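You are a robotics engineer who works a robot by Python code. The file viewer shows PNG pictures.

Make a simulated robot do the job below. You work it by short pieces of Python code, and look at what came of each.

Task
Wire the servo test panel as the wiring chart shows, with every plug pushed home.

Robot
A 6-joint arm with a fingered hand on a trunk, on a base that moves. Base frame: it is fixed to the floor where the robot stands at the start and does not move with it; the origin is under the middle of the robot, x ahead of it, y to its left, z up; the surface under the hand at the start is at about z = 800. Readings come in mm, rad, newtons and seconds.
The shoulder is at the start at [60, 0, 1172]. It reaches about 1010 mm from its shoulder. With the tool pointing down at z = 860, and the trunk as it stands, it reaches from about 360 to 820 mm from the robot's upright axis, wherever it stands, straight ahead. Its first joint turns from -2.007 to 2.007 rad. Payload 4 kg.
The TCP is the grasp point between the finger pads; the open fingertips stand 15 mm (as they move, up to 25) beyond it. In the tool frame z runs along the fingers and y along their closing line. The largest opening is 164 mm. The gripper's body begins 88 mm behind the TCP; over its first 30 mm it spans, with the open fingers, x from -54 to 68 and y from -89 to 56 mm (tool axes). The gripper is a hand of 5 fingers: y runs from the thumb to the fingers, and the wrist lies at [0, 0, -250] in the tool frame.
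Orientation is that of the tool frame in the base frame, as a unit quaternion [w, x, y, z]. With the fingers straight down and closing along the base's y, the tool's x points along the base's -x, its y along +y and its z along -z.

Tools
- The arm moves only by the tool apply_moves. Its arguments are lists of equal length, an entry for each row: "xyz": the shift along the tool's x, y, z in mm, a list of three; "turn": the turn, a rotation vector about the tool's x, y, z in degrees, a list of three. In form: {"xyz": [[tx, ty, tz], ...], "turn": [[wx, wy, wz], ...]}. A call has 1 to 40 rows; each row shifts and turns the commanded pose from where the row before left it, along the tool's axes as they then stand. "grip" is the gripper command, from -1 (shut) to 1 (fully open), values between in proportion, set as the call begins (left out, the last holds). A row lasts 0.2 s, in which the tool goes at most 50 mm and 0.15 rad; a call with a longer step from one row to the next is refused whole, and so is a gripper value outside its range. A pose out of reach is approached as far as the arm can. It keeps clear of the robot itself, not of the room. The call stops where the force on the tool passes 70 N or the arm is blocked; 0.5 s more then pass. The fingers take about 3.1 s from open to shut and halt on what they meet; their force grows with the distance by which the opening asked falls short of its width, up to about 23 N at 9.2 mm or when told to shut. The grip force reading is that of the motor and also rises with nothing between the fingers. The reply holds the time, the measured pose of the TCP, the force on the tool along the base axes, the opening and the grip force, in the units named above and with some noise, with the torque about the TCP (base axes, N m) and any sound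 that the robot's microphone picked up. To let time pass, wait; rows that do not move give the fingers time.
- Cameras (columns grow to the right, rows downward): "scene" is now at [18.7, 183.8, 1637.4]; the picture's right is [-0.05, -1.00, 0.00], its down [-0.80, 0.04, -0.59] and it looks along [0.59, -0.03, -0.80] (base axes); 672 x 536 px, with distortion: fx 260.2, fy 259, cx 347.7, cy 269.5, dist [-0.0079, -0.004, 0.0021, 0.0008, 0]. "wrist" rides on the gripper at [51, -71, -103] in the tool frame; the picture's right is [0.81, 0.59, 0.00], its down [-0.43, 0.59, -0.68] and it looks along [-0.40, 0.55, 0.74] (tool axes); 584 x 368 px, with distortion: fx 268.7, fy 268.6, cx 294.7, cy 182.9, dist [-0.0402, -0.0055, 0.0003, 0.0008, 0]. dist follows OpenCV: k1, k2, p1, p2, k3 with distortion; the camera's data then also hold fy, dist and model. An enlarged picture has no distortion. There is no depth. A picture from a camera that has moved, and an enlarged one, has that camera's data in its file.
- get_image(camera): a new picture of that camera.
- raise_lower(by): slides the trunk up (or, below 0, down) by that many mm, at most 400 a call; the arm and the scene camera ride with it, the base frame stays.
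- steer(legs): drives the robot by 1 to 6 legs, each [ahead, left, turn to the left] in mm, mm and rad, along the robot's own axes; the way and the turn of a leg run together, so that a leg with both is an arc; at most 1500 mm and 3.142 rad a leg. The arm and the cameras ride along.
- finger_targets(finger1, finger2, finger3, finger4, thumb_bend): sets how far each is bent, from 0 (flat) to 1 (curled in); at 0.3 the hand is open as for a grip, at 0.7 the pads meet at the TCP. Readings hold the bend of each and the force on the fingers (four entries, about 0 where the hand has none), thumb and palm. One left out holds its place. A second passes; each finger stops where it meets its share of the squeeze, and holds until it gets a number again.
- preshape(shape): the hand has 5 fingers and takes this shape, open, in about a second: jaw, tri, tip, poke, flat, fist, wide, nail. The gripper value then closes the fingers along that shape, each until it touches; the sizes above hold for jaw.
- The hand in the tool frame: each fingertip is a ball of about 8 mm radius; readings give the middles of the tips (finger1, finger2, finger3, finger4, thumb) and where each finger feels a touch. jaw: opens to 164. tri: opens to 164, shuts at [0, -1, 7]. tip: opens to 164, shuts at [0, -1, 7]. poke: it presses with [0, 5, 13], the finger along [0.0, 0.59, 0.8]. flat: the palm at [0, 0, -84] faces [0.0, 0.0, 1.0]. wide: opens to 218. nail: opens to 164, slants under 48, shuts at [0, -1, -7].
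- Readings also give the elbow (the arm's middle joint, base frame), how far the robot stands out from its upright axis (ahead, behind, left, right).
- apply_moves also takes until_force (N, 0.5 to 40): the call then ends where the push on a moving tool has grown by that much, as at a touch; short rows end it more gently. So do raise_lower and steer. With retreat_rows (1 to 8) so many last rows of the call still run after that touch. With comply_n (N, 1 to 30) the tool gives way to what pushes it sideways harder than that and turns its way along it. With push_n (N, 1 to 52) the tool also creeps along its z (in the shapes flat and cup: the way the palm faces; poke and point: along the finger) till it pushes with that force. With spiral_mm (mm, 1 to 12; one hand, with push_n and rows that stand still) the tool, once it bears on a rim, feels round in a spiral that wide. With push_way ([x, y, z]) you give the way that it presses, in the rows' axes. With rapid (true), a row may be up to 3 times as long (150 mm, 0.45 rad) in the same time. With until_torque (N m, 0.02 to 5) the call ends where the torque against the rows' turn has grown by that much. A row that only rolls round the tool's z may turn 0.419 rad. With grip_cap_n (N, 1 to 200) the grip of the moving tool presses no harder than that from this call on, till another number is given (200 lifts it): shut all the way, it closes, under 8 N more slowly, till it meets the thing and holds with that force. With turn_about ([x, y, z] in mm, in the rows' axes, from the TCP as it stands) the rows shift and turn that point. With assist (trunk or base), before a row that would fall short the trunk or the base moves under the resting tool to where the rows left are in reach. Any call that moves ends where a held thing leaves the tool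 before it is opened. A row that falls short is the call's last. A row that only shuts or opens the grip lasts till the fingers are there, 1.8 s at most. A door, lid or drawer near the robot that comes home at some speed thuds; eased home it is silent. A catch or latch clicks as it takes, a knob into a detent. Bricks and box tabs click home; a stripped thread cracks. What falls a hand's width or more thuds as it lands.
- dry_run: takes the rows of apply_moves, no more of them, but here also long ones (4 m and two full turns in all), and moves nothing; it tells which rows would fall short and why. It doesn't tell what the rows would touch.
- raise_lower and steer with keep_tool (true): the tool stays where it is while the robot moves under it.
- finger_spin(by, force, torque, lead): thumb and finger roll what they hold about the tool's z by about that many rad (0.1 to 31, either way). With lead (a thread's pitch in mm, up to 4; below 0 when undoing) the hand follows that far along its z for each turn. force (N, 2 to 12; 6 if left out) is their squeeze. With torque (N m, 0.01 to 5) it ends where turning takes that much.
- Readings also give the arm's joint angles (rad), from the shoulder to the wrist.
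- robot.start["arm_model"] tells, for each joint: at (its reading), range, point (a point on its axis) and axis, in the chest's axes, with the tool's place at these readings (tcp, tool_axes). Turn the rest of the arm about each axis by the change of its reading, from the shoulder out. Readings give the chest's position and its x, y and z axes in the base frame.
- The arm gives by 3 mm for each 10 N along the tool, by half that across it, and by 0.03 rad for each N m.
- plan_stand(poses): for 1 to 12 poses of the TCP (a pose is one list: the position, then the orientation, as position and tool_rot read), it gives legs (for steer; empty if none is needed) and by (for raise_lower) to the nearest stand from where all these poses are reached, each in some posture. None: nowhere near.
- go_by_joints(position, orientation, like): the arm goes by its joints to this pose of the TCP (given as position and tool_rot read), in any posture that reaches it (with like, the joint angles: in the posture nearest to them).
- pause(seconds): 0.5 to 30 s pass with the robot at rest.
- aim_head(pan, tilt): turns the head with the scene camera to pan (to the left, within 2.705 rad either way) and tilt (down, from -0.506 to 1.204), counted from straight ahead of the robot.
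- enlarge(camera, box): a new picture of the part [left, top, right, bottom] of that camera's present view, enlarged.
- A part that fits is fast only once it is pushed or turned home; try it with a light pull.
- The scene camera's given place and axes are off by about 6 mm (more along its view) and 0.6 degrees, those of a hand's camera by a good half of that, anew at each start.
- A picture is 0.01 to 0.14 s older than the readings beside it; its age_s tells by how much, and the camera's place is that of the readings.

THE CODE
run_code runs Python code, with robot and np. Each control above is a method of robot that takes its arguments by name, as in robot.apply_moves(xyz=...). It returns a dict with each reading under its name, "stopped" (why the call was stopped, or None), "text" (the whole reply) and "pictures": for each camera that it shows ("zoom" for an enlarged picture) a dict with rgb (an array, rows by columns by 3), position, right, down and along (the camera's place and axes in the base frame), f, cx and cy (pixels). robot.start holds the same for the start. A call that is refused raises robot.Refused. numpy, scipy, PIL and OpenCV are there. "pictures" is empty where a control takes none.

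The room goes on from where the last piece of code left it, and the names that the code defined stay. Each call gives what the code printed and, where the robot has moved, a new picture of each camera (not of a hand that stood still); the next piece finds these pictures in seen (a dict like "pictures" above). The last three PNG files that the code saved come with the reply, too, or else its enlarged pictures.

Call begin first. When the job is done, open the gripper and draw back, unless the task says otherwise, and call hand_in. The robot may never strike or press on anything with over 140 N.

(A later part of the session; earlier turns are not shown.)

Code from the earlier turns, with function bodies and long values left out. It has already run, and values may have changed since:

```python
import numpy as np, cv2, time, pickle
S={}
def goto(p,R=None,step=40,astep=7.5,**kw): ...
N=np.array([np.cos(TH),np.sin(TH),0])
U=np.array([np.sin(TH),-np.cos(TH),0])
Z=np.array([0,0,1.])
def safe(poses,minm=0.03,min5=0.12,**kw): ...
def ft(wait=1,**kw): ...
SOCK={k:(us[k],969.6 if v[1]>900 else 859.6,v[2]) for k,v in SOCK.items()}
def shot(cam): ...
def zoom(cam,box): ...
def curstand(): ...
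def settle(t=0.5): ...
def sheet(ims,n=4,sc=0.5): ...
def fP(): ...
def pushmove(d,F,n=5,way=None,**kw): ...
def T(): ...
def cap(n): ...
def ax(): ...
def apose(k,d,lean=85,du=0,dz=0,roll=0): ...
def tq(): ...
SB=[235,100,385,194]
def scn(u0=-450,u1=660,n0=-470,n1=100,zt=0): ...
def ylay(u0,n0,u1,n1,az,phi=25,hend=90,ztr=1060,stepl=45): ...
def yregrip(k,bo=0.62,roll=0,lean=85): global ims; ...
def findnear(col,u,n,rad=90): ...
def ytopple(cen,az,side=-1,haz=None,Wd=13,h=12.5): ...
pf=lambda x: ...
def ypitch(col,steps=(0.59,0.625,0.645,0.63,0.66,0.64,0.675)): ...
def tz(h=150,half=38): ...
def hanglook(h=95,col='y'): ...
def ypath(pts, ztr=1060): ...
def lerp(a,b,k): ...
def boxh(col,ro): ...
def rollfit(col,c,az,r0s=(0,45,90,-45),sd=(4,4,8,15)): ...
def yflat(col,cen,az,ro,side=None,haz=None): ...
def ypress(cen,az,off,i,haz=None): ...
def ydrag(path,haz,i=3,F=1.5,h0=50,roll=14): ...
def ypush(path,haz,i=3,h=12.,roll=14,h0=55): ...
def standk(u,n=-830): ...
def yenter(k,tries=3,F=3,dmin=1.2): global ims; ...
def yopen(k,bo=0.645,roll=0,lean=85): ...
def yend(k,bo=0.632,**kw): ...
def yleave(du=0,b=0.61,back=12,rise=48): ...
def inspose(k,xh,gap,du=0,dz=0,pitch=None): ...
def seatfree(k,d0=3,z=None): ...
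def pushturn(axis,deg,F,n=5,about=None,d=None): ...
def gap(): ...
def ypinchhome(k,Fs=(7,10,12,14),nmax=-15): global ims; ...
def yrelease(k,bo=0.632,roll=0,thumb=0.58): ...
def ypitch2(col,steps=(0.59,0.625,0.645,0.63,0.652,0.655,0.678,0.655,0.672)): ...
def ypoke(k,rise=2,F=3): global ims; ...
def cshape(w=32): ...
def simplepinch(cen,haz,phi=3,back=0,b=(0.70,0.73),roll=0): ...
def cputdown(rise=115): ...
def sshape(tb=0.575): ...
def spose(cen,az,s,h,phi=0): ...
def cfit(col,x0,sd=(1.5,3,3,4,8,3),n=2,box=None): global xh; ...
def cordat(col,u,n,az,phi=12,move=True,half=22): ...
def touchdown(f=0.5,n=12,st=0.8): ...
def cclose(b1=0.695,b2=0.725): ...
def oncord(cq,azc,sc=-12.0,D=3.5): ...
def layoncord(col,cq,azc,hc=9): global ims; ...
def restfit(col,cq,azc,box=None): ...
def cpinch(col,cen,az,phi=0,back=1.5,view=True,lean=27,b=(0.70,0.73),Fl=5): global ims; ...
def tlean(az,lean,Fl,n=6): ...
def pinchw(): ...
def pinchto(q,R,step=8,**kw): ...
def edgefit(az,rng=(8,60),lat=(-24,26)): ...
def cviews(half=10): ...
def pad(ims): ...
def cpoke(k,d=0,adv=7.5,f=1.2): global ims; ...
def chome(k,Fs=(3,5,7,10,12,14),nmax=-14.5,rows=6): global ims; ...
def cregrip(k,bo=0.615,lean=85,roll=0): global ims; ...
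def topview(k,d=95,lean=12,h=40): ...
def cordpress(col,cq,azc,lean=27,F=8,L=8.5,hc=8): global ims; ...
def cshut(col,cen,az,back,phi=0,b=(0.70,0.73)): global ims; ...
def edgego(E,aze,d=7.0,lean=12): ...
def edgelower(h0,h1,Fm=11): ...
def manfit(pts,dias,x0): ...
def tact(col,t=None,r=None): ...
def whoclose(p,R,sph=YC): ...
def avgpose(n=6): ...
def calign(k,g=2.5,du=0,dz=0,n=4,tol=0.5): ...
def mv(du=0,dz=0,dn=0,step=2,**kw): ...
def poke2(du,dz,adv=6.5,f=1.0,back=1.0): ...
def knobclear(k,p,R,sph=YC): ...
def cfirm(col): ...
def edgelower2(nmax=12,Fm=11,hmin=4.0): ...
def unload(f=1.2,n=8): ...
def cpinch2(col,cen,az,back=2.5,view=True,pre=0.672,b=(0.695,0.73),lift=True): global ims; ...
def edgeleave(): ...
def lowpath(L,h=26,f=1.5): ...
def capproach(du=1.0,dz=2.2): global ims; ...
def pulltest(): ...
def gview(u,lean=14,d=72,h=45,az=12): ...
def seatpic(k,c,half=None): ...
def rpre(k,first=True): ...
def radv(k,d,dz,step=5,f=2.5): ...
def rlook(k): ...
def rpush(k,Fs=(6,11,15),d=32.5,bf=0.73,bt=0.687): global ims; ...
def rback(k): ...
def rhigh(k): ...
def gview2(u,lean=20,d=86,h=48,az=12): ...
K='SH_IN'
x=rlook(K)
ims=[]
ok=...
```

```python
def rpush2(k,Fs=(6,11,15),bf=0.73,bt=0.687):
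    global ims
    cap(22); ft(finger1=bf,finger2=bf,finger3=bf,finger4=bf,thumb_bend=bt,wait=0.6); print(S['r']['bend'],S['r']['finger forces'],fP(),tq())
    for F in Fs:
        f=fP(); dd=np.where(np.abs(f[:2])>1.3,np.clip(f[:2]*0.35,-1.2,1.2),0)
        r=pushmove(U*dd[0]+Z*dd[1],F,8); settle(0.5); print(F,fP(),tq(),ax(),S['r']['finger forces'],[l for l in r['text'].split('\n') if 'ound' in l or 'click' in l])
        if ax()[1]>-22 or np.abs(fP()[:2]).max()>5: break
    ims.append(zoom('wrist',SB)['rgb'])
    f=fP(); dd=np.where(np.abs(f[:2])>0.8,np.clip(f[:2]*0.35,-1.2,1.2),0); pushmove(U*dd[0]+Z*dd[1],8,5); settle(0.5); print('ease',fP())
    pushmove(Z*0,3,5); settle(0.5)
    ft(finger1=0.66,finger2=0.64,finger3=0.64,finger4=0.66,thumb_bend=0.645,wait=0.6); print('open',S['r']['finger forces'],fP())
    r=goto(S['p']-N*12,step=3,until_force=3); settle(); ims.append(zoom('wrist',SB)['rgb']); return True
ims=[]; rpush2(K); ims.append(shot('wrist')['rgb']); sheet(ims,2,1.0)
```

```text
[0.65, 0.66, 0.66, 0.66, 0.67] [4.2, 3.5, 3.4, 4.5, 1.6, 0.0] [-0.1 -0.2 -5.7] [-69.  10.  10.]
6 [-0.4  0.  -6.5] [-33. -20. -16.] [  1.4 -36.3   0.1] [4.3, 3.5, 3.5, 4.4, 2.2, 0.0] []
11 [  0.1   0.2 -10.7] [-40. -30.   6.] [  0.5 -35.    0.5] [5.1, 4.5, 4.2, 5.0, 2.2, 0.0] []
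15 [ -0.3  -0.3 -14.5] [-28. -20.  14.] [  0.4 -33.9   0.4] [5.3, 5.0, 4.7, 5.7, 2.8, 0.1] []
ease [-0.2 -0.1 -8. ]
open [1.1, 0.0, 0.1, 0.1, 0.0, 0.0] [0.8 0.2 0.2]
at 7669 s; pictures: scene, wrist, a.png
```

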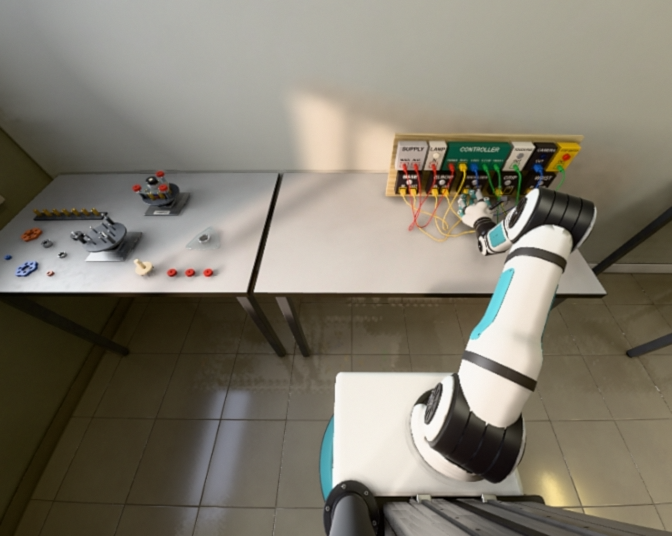

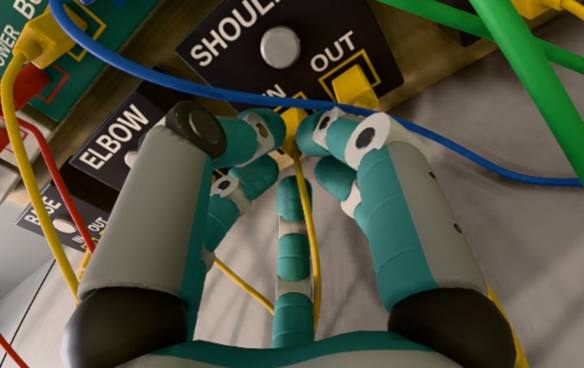

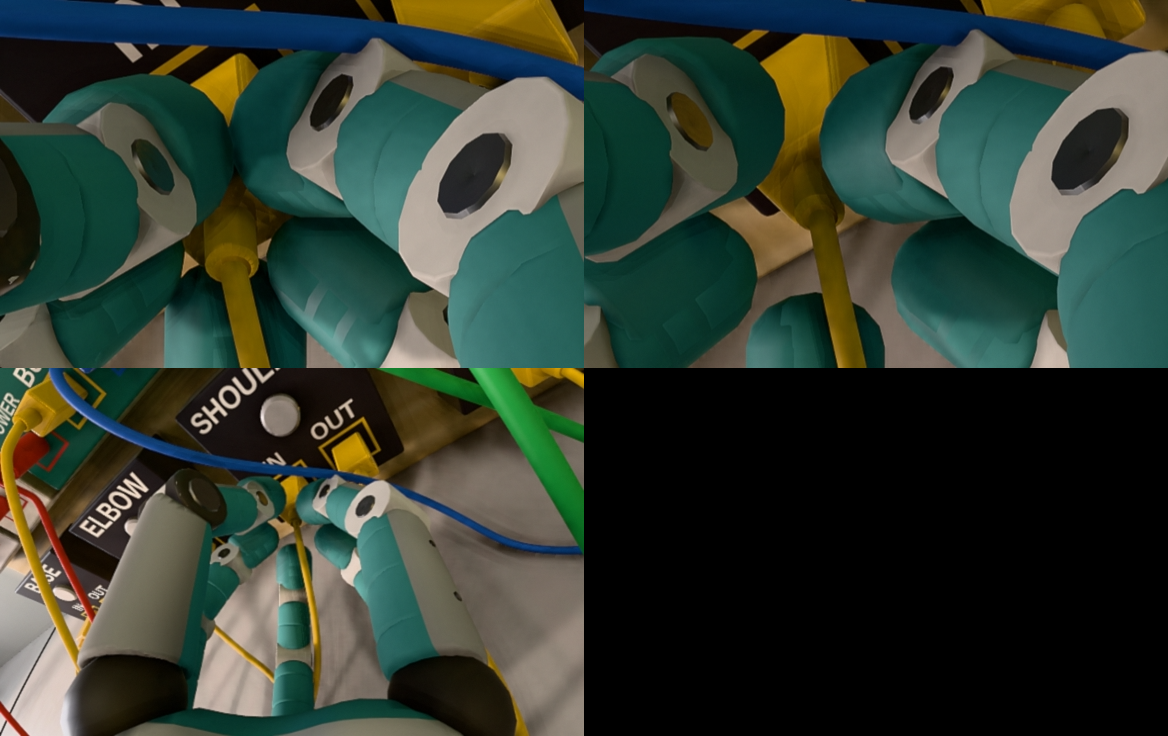

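```python
ims=[]
ok=radv(K,68,6,step=4); ims.append(shot('wrist')['rgb'])
ok=ok and radv(K,120,20,step=5); ims.append(shot('wrist')['rgb'])
ok=ok and radv(K,235,26,step=8); ims.append(shot('wrist')['rgb'])
ims.append(scn(0,640,-300,0,200))
print(ok); sheet(ims,2,1.0)
```

```text
adv False [  0.3 -69.6   6.1] [ 0.2  0.1 -0.3] [0.0, 0.1, 0.0, 0.0, 0.0, 0.1]
adv False [  -0.2 -120.9   21.3] [-0.   0.2 -0.1] [0.0, 0.1, 0.0, 0.1, 0.0, 0.0]
adv False [  -0.5 -232.5   27.1] [-0.1  0.1 -0.1] [0.0, 0.0, 0.1, 0.0, 0.0, 0.0]
True
at 7679 s; pictures: scene, wrist, a.png
```

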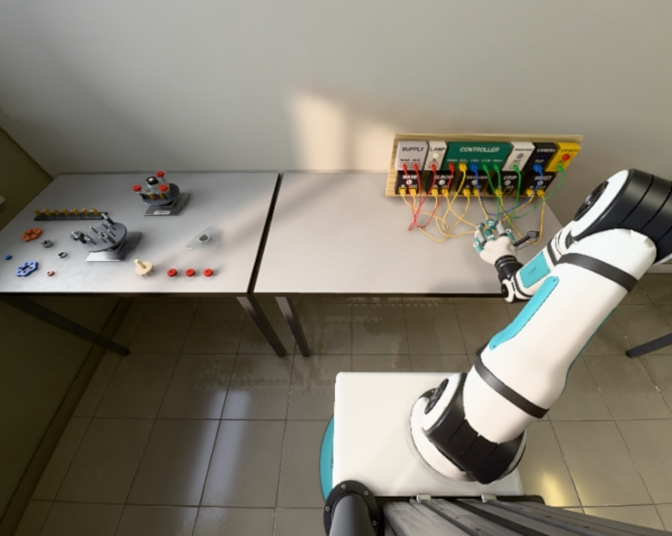

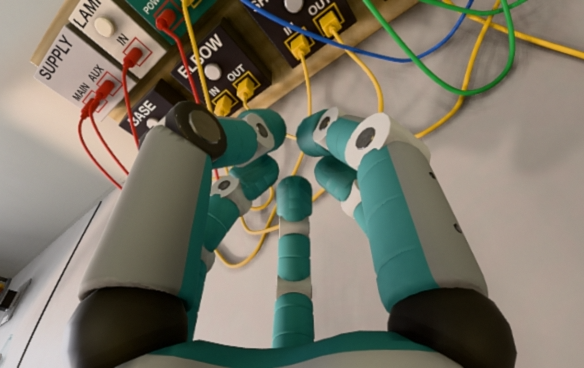

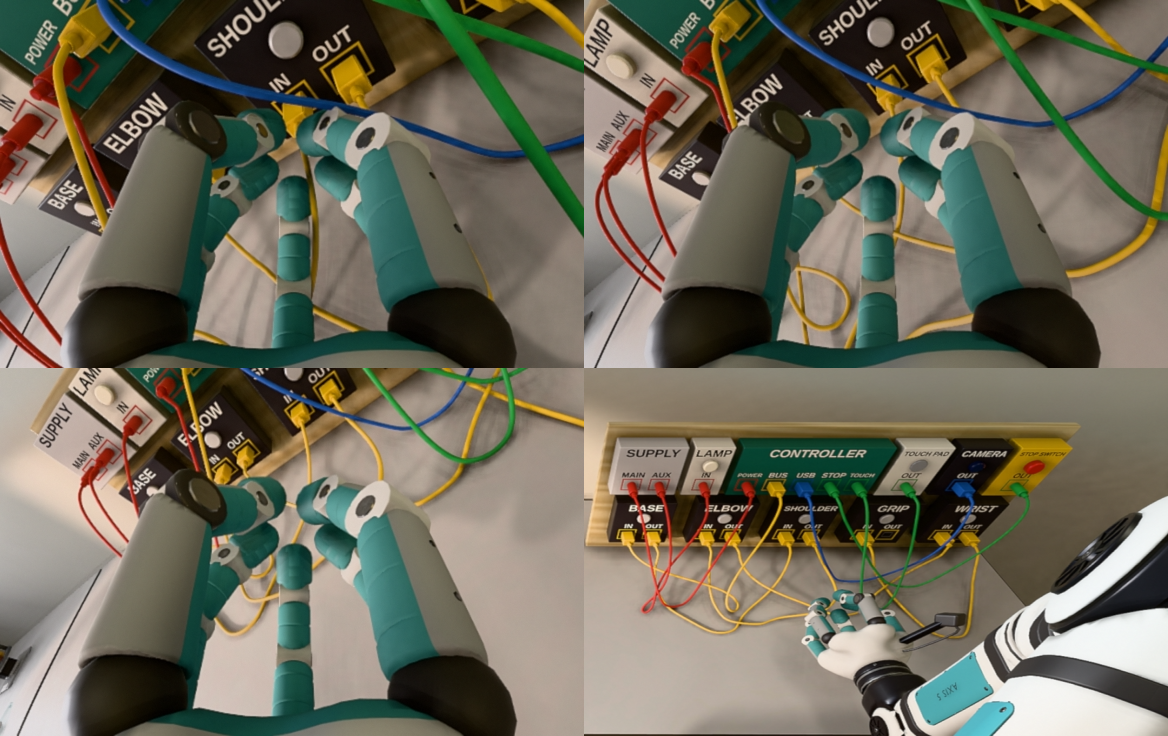

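```python
p,R=apose(K,235,85,dz=86); safe([(p,R)],step=12,until_force=3); settle()
K='ELB_OUT'
standk(SOCK[K][0]-270,-905); print(curstand())
rpre(K,first=False)
ims=[shot('wrist')['rgb']]
ok=radv(K,165,25,step=6); ims.append(shot('wrist')['rgb'])
x=rlook(K); print(x)
ims.append(scn(0,440,-300,0,200)); sheet(ims,2,1.0)
```

```text
stand None [ -59.02 -902.62    0.   1042.  ]
(np.float64(-59.0154981096881), np.float64(-902.6187852481104), np.float64(0.0016893658721441884), 1042.0)
[  -0.4 -235.2   30. ] [0.716, 0.705, 0.0, 2.133, 2.384, 1.26, 0.209] [-0.2 -0.1 -0.1]
no frames
adv False [   0.8 -164.3   23.3] [ 0.3  0.2 -0.5] [0.0, 0.1, 0.1, 0.0, 0.1, 0.0]
hole apparent 0.8,-0.2 score 73,65 -> du 0.9 dn -0.2 dz -0.1
hole apparent 0.0,-0.1 score 74,64 -> du 0.0 dn -0.1 dz -0.1
seat [11.7  0.9 -0.2 -0.1  0.3 -0.2] -46.3 of 12.0
[11.657  0.88  -0.214 -0.129  0.319 -0.232]
at 7694 s; pictures: scene, wrist, a.png
```

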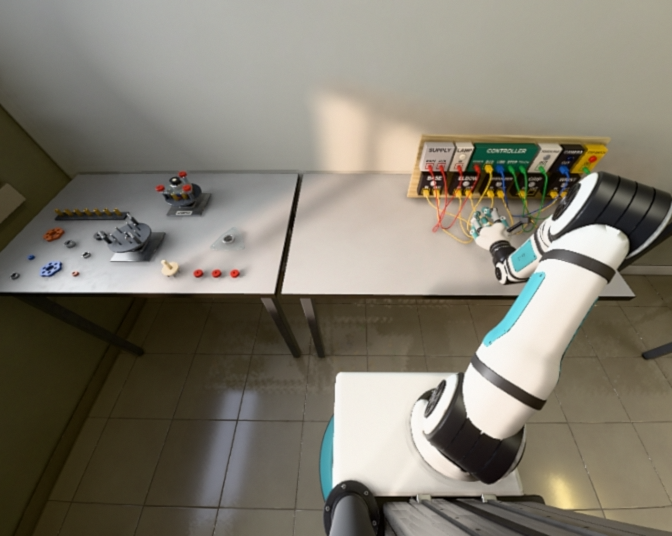

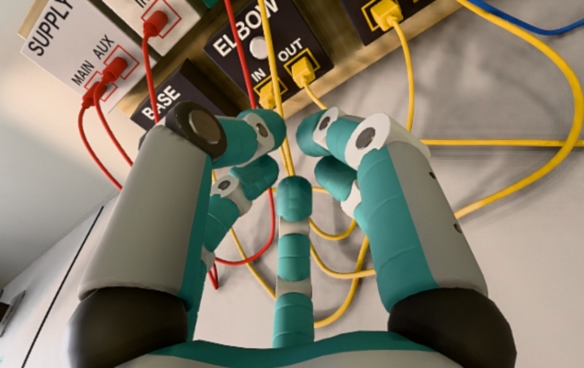

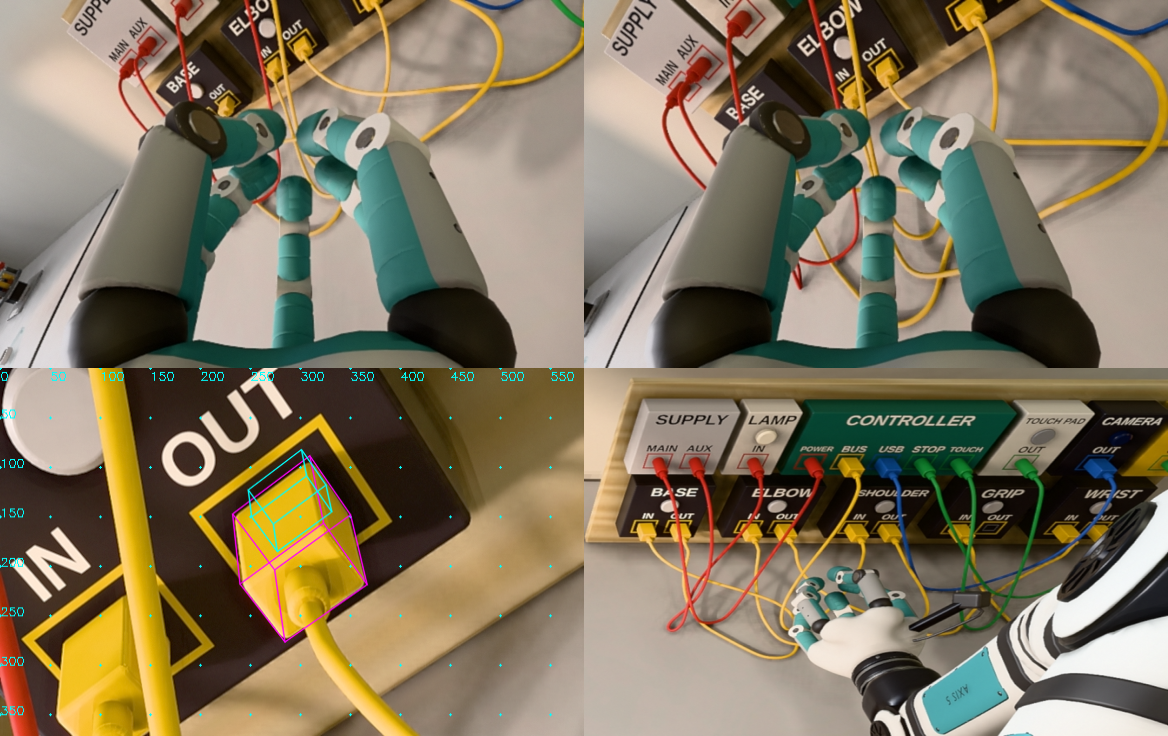

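```python
ims=[]
for d,dz in [(125,24),(95,22),(62,18)]:
    ok=radv(K,d,dz,step=4); ims.append(shot('wrist')['rgb'])
    if not ok: break
ims.append(scn(0,440,-300,0,200)); sheet(ims,2,1.0)
```

```text
adv False [  -1.3 -124.2   24.7] [ 0.1 -0.  -0.3] [0.0, 0.1, 0.0, 0.0, 0.1, 0.0]
adv False [  0.6 -94.7  21. ] [-0.   0.1  0.1] [0.1, 0.0, 0.0, 0.1, 0.0, 0.0]
adv False [  0.8 -63.3  19.6] [-0.1 -0.2 -0.3] [0.2, 0.0, 0.1, 0.0, 0.0, 0.0]
at 7702 s; pictures: scene, wrist, a.png
```

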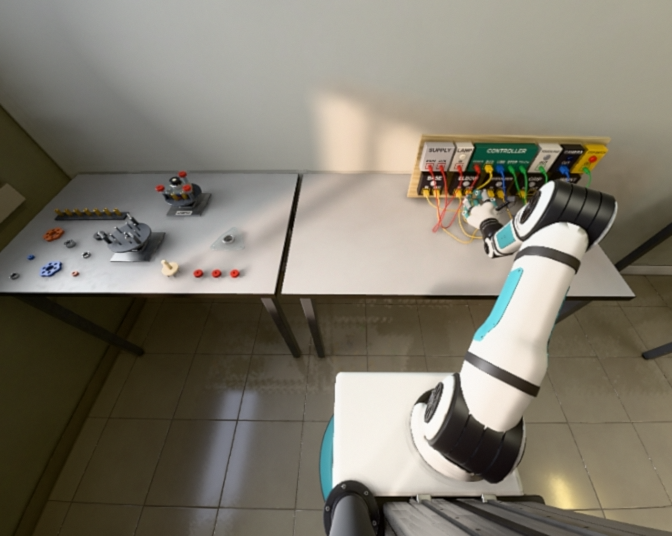

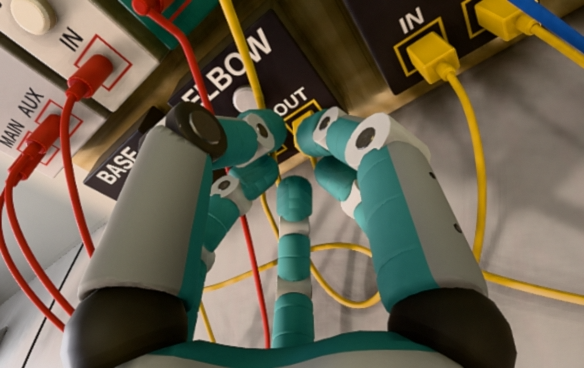

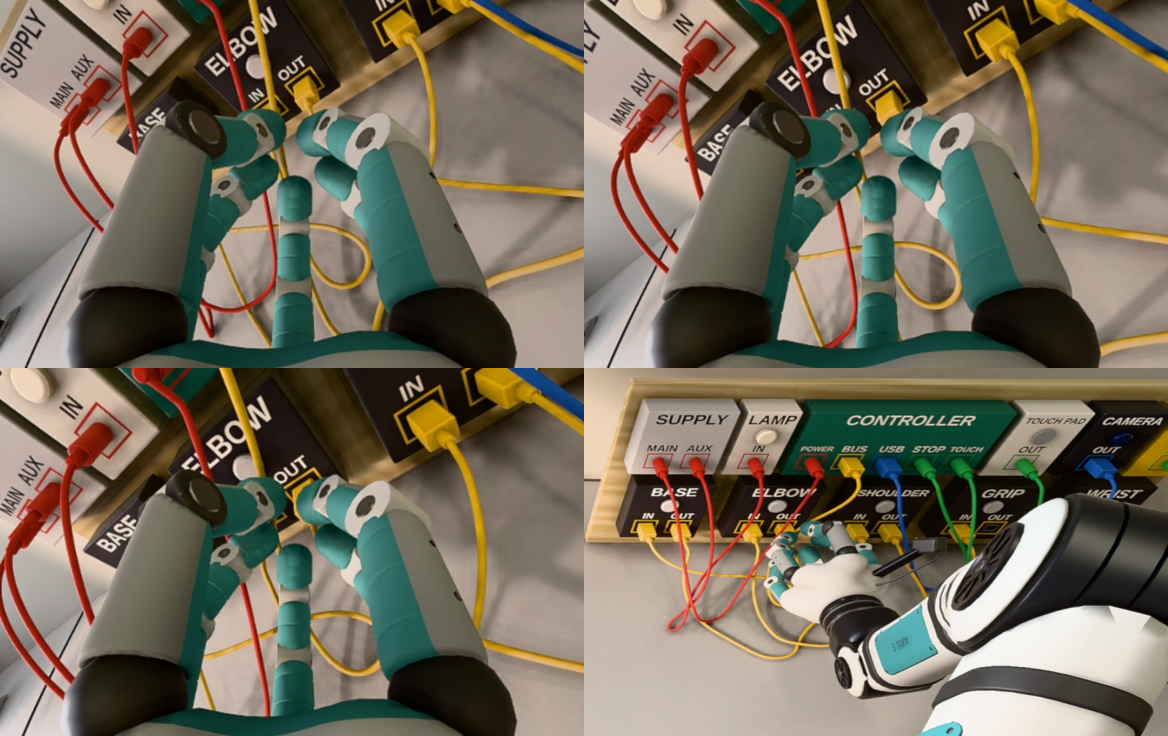

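```python
ims=[]
x=rlook(K); ims=[]
ok=radv(K,48,0.3,step=3); ims.append(shot('wrist')['rgb']); ims.append(zoom('wrist',SB)['rgb'])
if ok: ok=radv(K,32.5,0,step=2); ims.append(shot('wrist')['rgb']); ims.append(zoom('wrist',SB)['rgb'])
sheet(ims,2,1.0)
```

```text
hole apparent -2.1,0.1 score 25,64 -> du -2.1 dn 0.1 dz 0.0
hole apparent 0.0,0.0 score 25,63 -> du 0.0 dn 0.0 dz 0.0
seat [10.7  1.2  0.7  0.2  0.3 -0.1] -18.4 of 12.0
adv False [ -0.7 -47.4  -0.1] [ 0.8  1.8 -0.1] [0.0, 0.1, 0.1, 0.0, 0.0, 0.1]
STOPPED stopped in row 8: the force on the tool changed by as much as was asked; the commanded pose now lies on the row's line, as far along as the tool got
adv True [  1.4 -36.7  -0. ] [ 0.4  1.8 -0.5] [0.1, 0.1, 0.0, 0.0, 0.0, 0.1]
at 7707 s; pictures: scene, wrist, a.png
```

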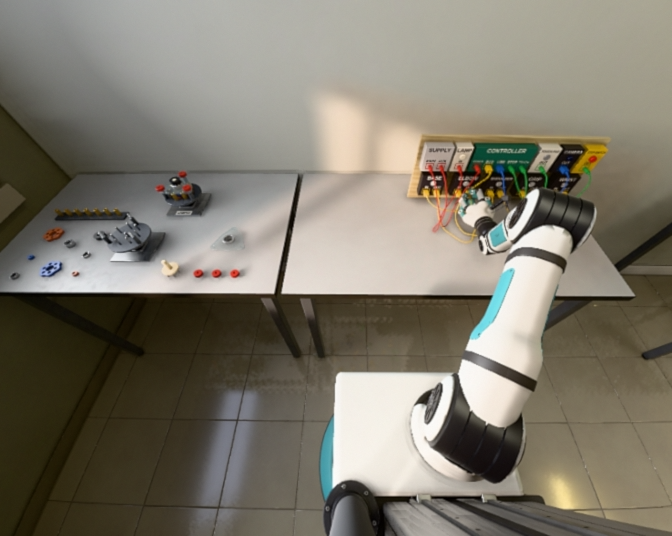

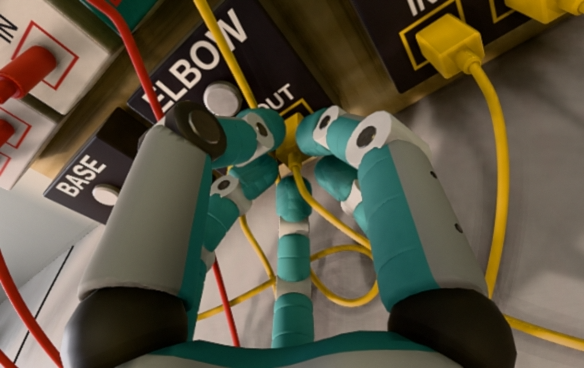

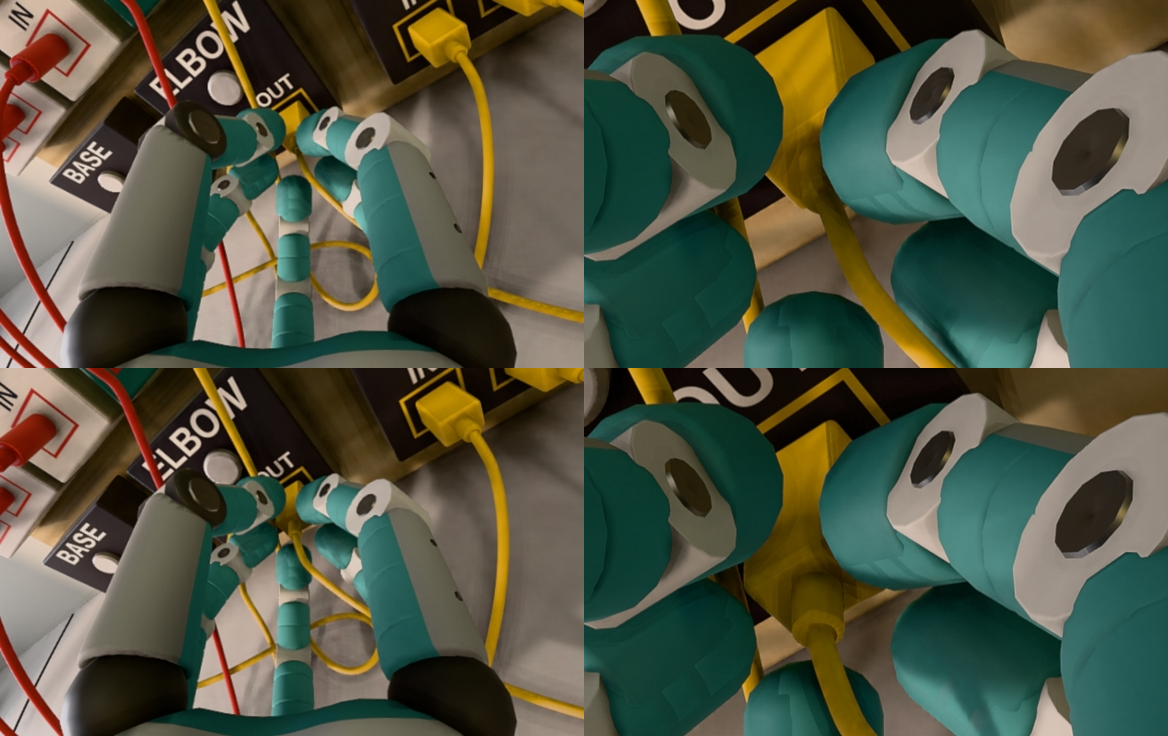

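```python
ims=[]; rpush2(K); ims.append(shot('wrist')['rgb']); sheet(ims,2,1.0)
```

```text
[0.67, 0.69, 0.69, 0.67, 0.68] [6.7, 4.1, 5.5, 3.8, 0.0, 0.0] [ 0.7  0.2 -5.2] [ 31. -20.   6.]
6 [ 0.9  0.1 -5.8] [ 28. -30. -14.] [  1.2 -36.9  -0.3] [7.3, 4.1, 5.8, 3.6, 0.0, 0.1] []
11 [  1.4   0.2 -11.8] [13.  0. 18.] [  0.1 -38.5  -0.1] [8.2, 5.1, 7.9, 4.0, 4.3, 0.1] []
15 [  0.5   0.1 -14.7] [  3. -50.  20.] [  0.3 -38.3  -0.1] [9.2, 5.4, 9.4, 3.7, 4.2, 0.0] []
ease [ 0.9  0.6 -6.9]
open [4.6, 0.1, 0.1, 4.6, 0.1, 0.1] [-0.2  0.9 -4. ]
at 7724 s; pictures: scene, wrist, a.png
```

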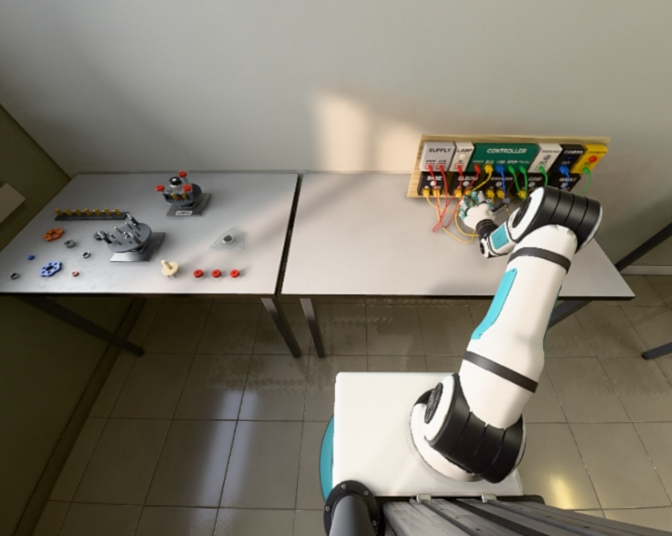

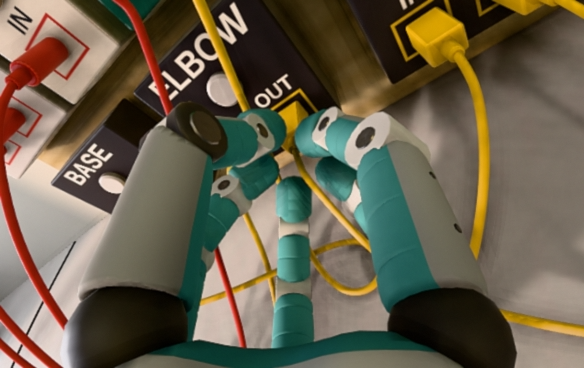

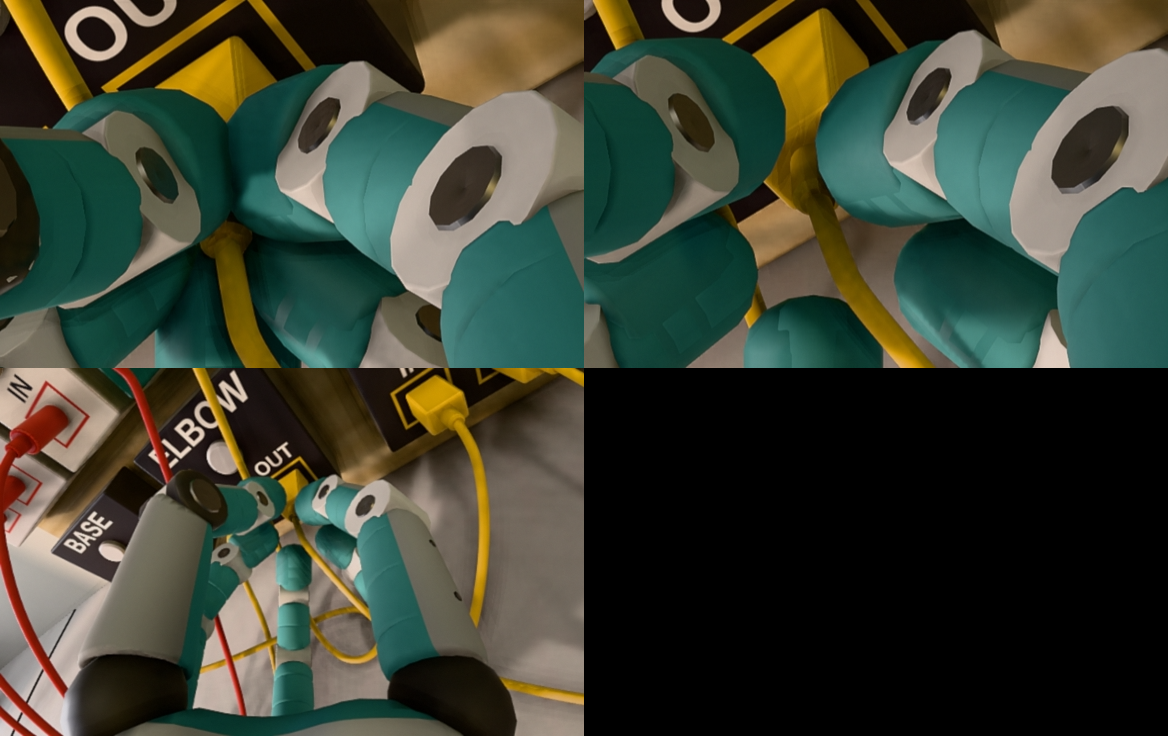

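```python
ims=[]
ok=radv(K,62,16,step=4); ims.append(shot('wrist')['rgb'])
ok=ok and radv(K,120,24,step=5); ims.append(shot('wrist')['rgb'])
ok=ok and radv(K,245,26,step=8); ims.append(shot('wrist')['rgb'])
ims.append(scn(0,640,-300,0,200))
print(ok); sheet(ims,2,1.0)
```

```text
adv False [ -1.6 -62.   16.8] [ 0.5 -0.1  0.2] [0.1, 0.0, 0.0, 0.0, 0.0, 0.0]
STOPPED stopped in row 5: the held thing left the tool; the commanded pose is now the measured one
adv True [ -0.6 -74.4  16. ] [ 0.2  0.  -0.2] [0.1, 0.0, 0.1, 0.0, 0.1, 0.1]
False
at 7728 s; pictures: scene, wrist, a.png
```

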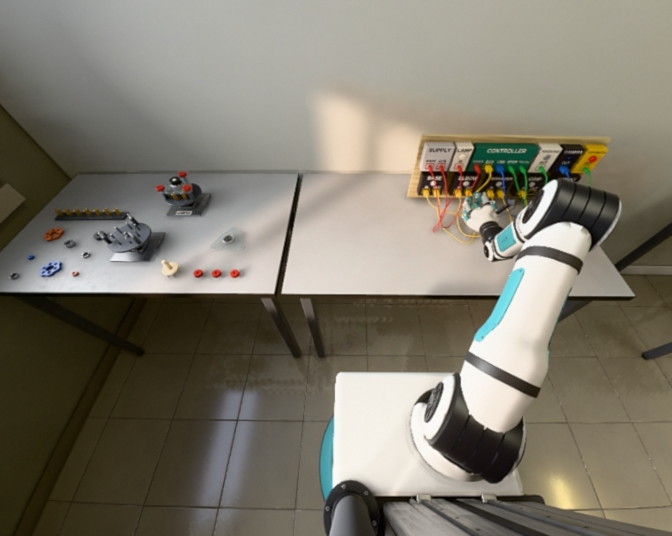

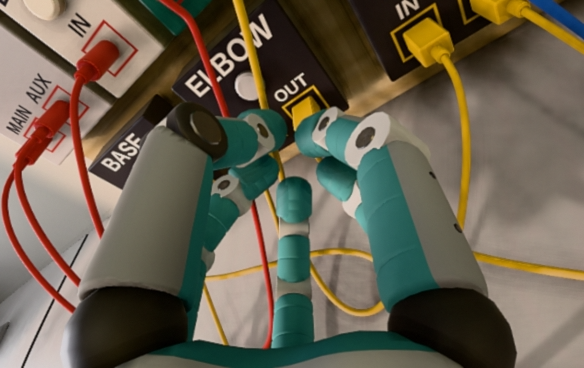

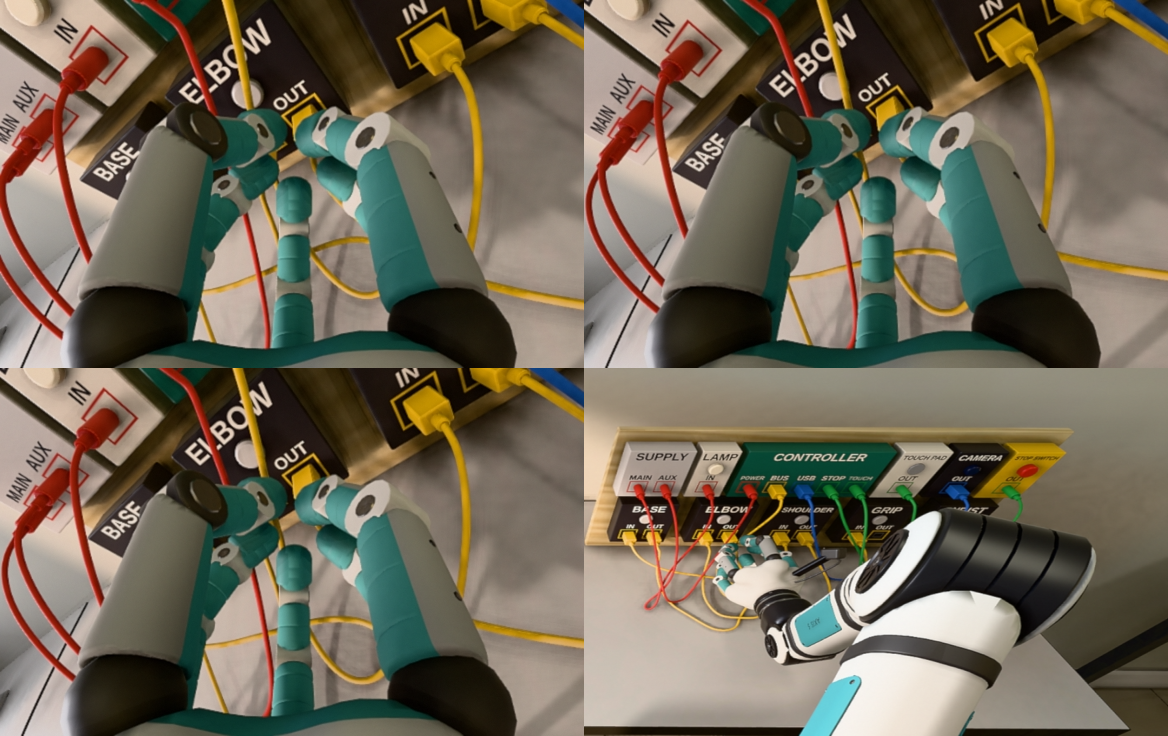

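```python
ims=[]
ok=radv(K,120,24,step=5); ims.append(shot('wrist')['rgb'])
ok=ok and radv(K,255,26,step=8); ims.append(shot('wrist')['rgb'])
ims.append(scn(0,640,-300,0,200))
print(ok); sheet(ims,2,1.0)
```

```text
adv False [   1.1 -119.7   25.3] [ 0.4 -0.1 -0.2] [0.0, 0.0, 0.0, 0.0, 0.0, 0.1]
adv False [  -0.3 -255.8   24.7] [ 0.2 -0.1  0. ] [0.0, 0.1, 0.1, 0.0, 0.1, 0.1]
True
at 7737 s; pictures: scene, wrist, a.png
```

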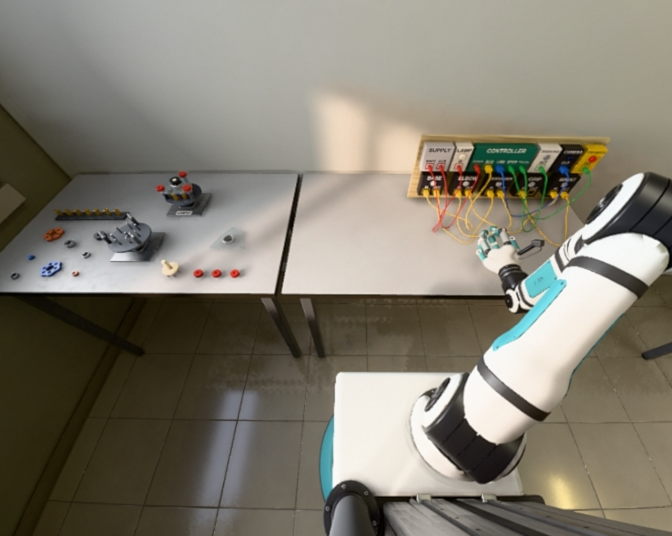

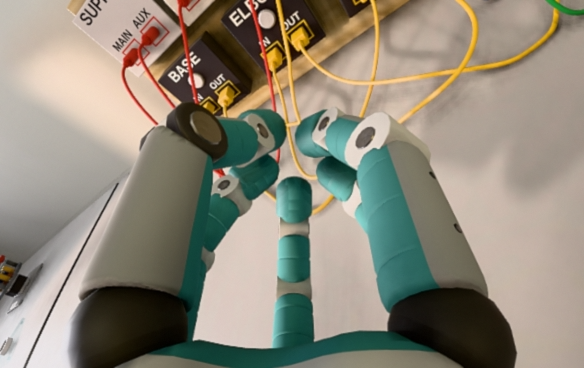

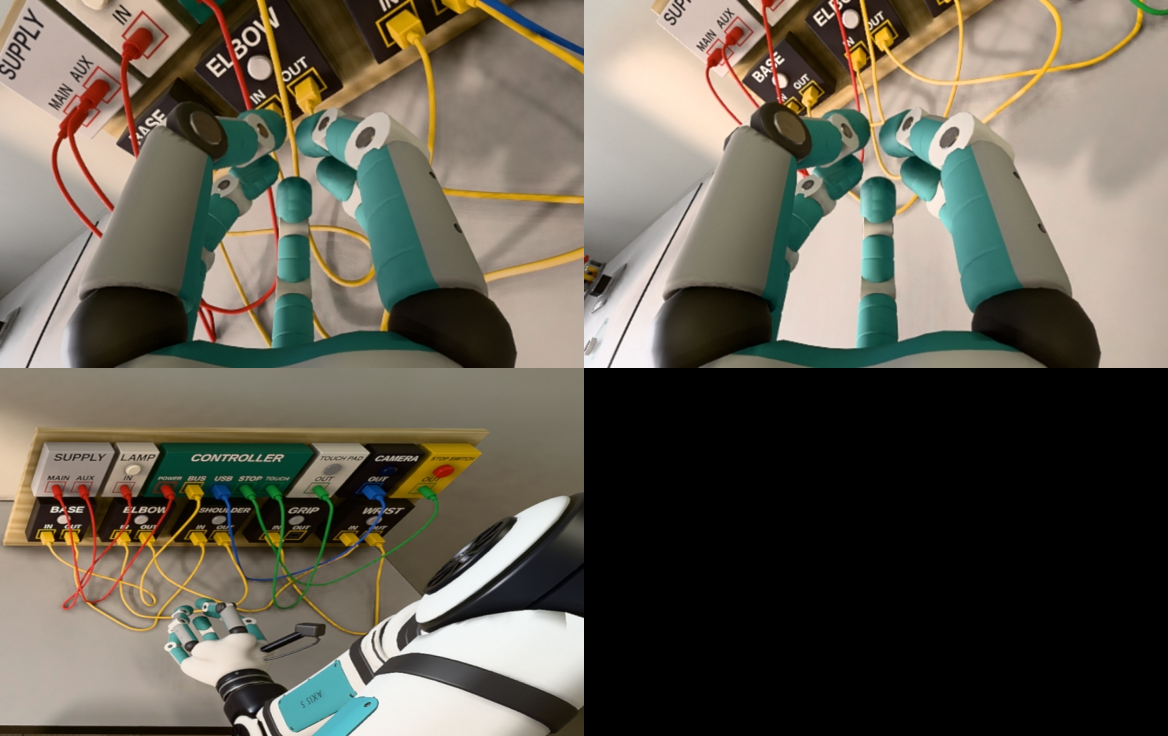

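```python
p,R=apose(K,255,85,dz=86); safe([(p,R)],step=12,until_force=3); settle()
K='BASE_OUT'
standk(SOCK[K][0]-270,-905); print(curstand())
p,R=apose(K,255,85,dz=26)
safe([(p+Z*60,R)],step=15,until_force=3); safe([(p,R)],step=8,until_force=3); settle(); print(ax(),fP())
ims=[shot('wrist')['rgb']]
ok=radv(K,200,25,step=6); ims.append(shot('wrist')['rgb'])
x=rlook(K); print(x)
ims.append(scn(-50,340,-300,0,200)); sheet(ims,2,1.0)
```

```text
stand None [-184.57 -906.24    0.01 1042.2 ]
(np.float64(-184.5652136560236), np.float64(-906.2378807844391), np.float64(0.006689365872144193), 1042.2)
[   1.5 -254.9   25.7] [0.  0.  0.1]
adv False [  -1.  -199.4   25.8] [-0.3  0.4 -0.1] [0.0, 0.0, 0.1, 0.1, 0.1, 0.0]
hole apparent 0.4,-1.1 score 77,40 -> du 0.6 dn -1.4 dz -0.6
hole apparent 0.1,-0.7 score 84,40 -> du 0.2 dn -0.9 dz -0.4
seat [12.2  1.1  1.5 -1.   0.2 -0.4] -24.7 of 12.0
[12.249  1.142  1.519 -0.975  0.204 -0.426]
at 7756 s; pictures: scene, wrist, a.png
```

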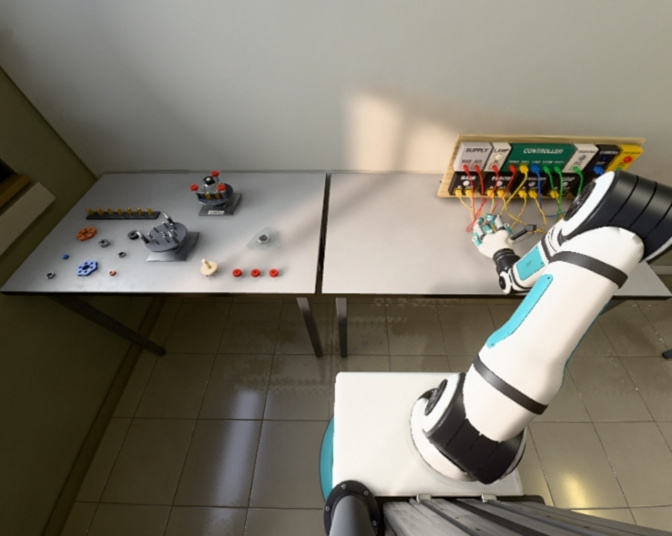

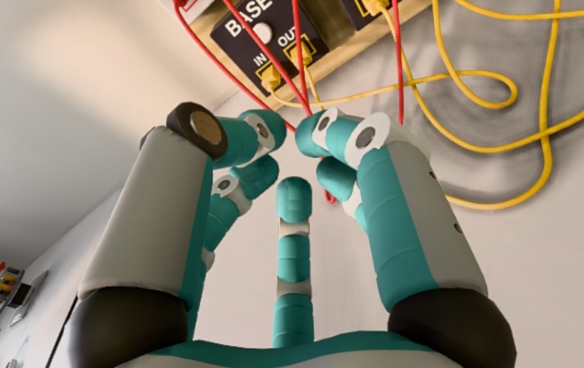

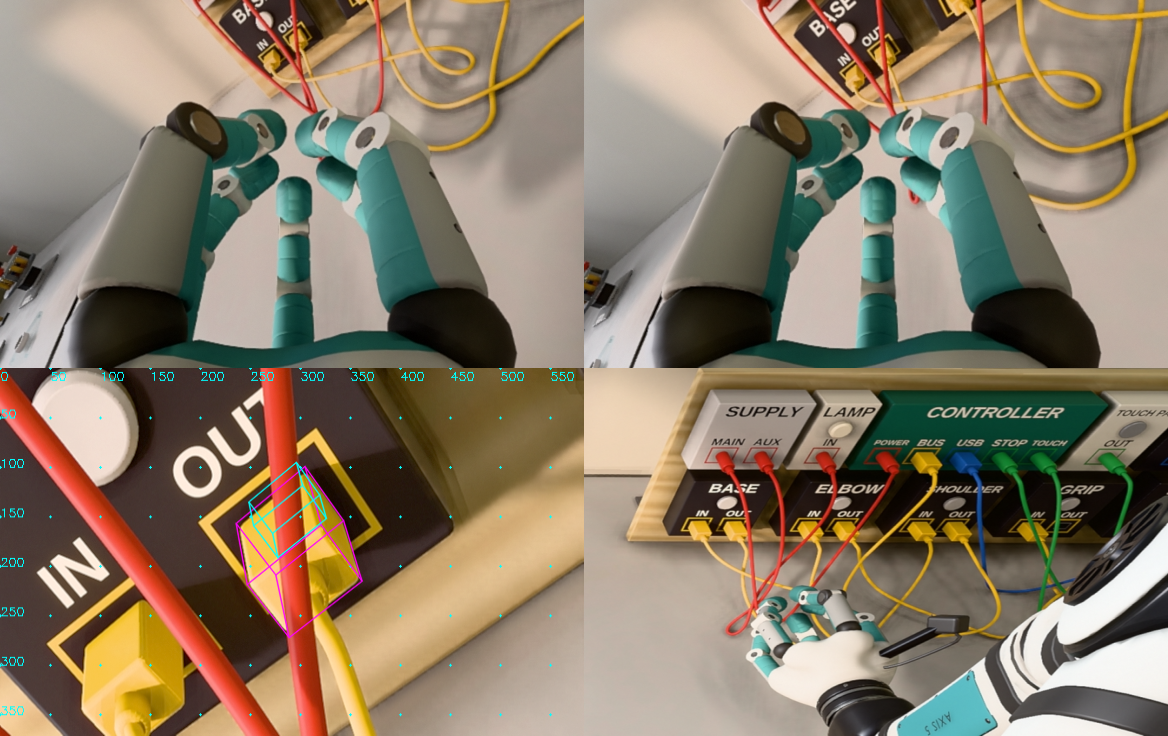

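```python
ims=[]
for d,dz in [(160,25),(125,24),(95,22)]:
    ok=radv(K,d,dz,step=4,f=2.0); ims.append(shot('wrist')['rgb'])
    if not ok: break
ims.append(scn(-50,300,-300,0,200)); sheet(ims,2,1.0)
```

```text
adv False [   0.5 -160.1   23. ] [-0.2 -0.3  0.2] [0.1, 0.0, 0.0, 0.0, 0.0, 0.0]
adv False [  -0.2 -124.6   24.4] [-0.  -0.4 -0.1] [0.1, 0.0, 0.0, 0.0, 0.0, 0.0]
adv False [ -0.2 -93.9  21.5] [-0.  -0.6 -0. ] [0.0, 0.0, 0.0, 0.0, 0.0, 0.0]
at 7764 s; pictures: scene, wrist, a.png
```

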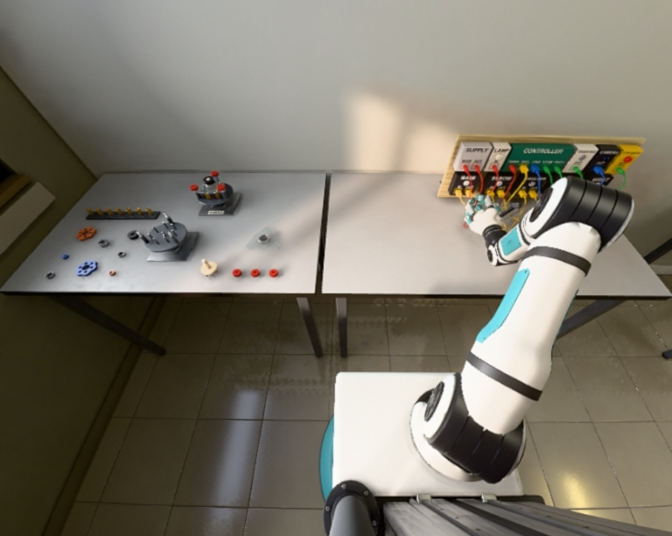

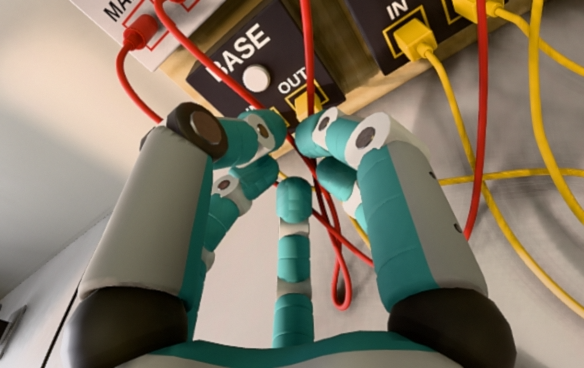

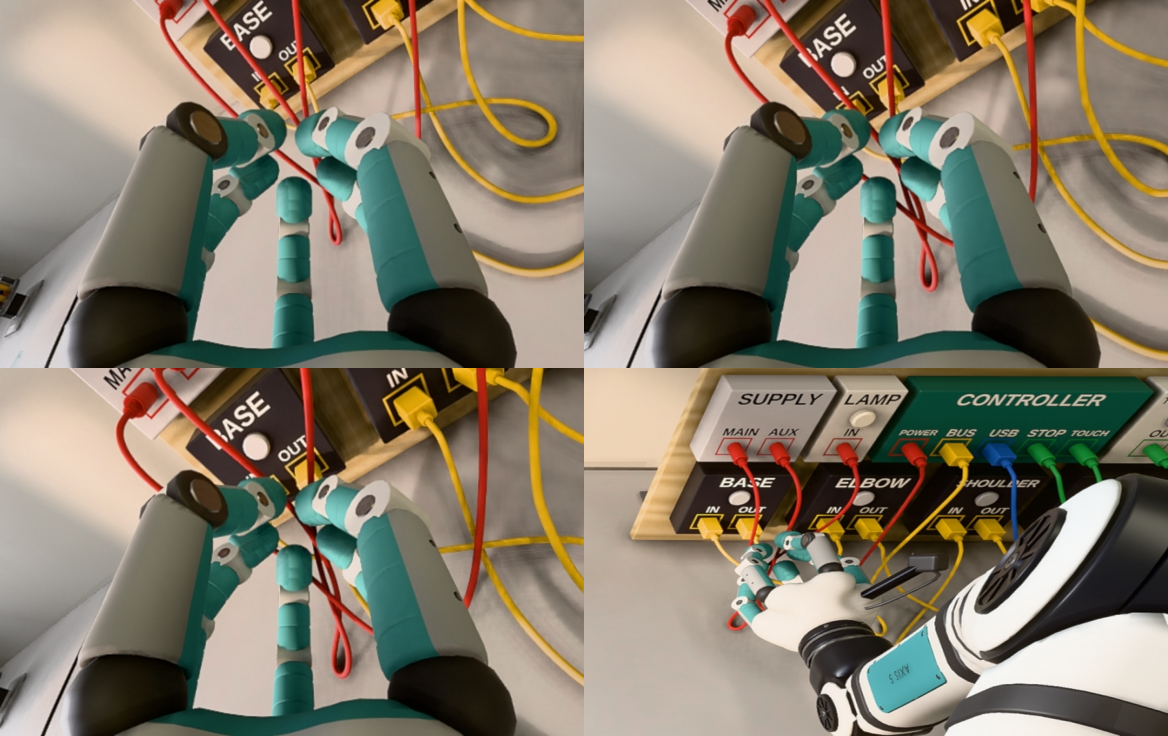

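```python
ims=[]
ok=radv(K,62,18,step=4,f=2.0); ims.append(shot('wrist')['rgb']); ims.append(zoom('wrist',SB)['rgb'])
x=rlook(K)
ims.append(scn(-50,300,-300,0,200)); sheet(ims,2,1.0)
```

```text
adv False [ -0.9 -64.   19. ] [-0.  -0.2 -0.9] [0.0, 0.0, 0.1, 0.0, 0.0, 0.0]
hole apparent 0.1,1.3 score 54,48 -> du -0.4 dn 1.5 dz 0.4
hole apparent 0.0,0.5 score 47,49 -> du -0.2 dn 0.6 dz 0.2
seat [10.9  0.7  0.6  0.6  0.5 -0. ] -14.3 of 12.0
at 7767 s; pictures: scene, wrist, a.png
```

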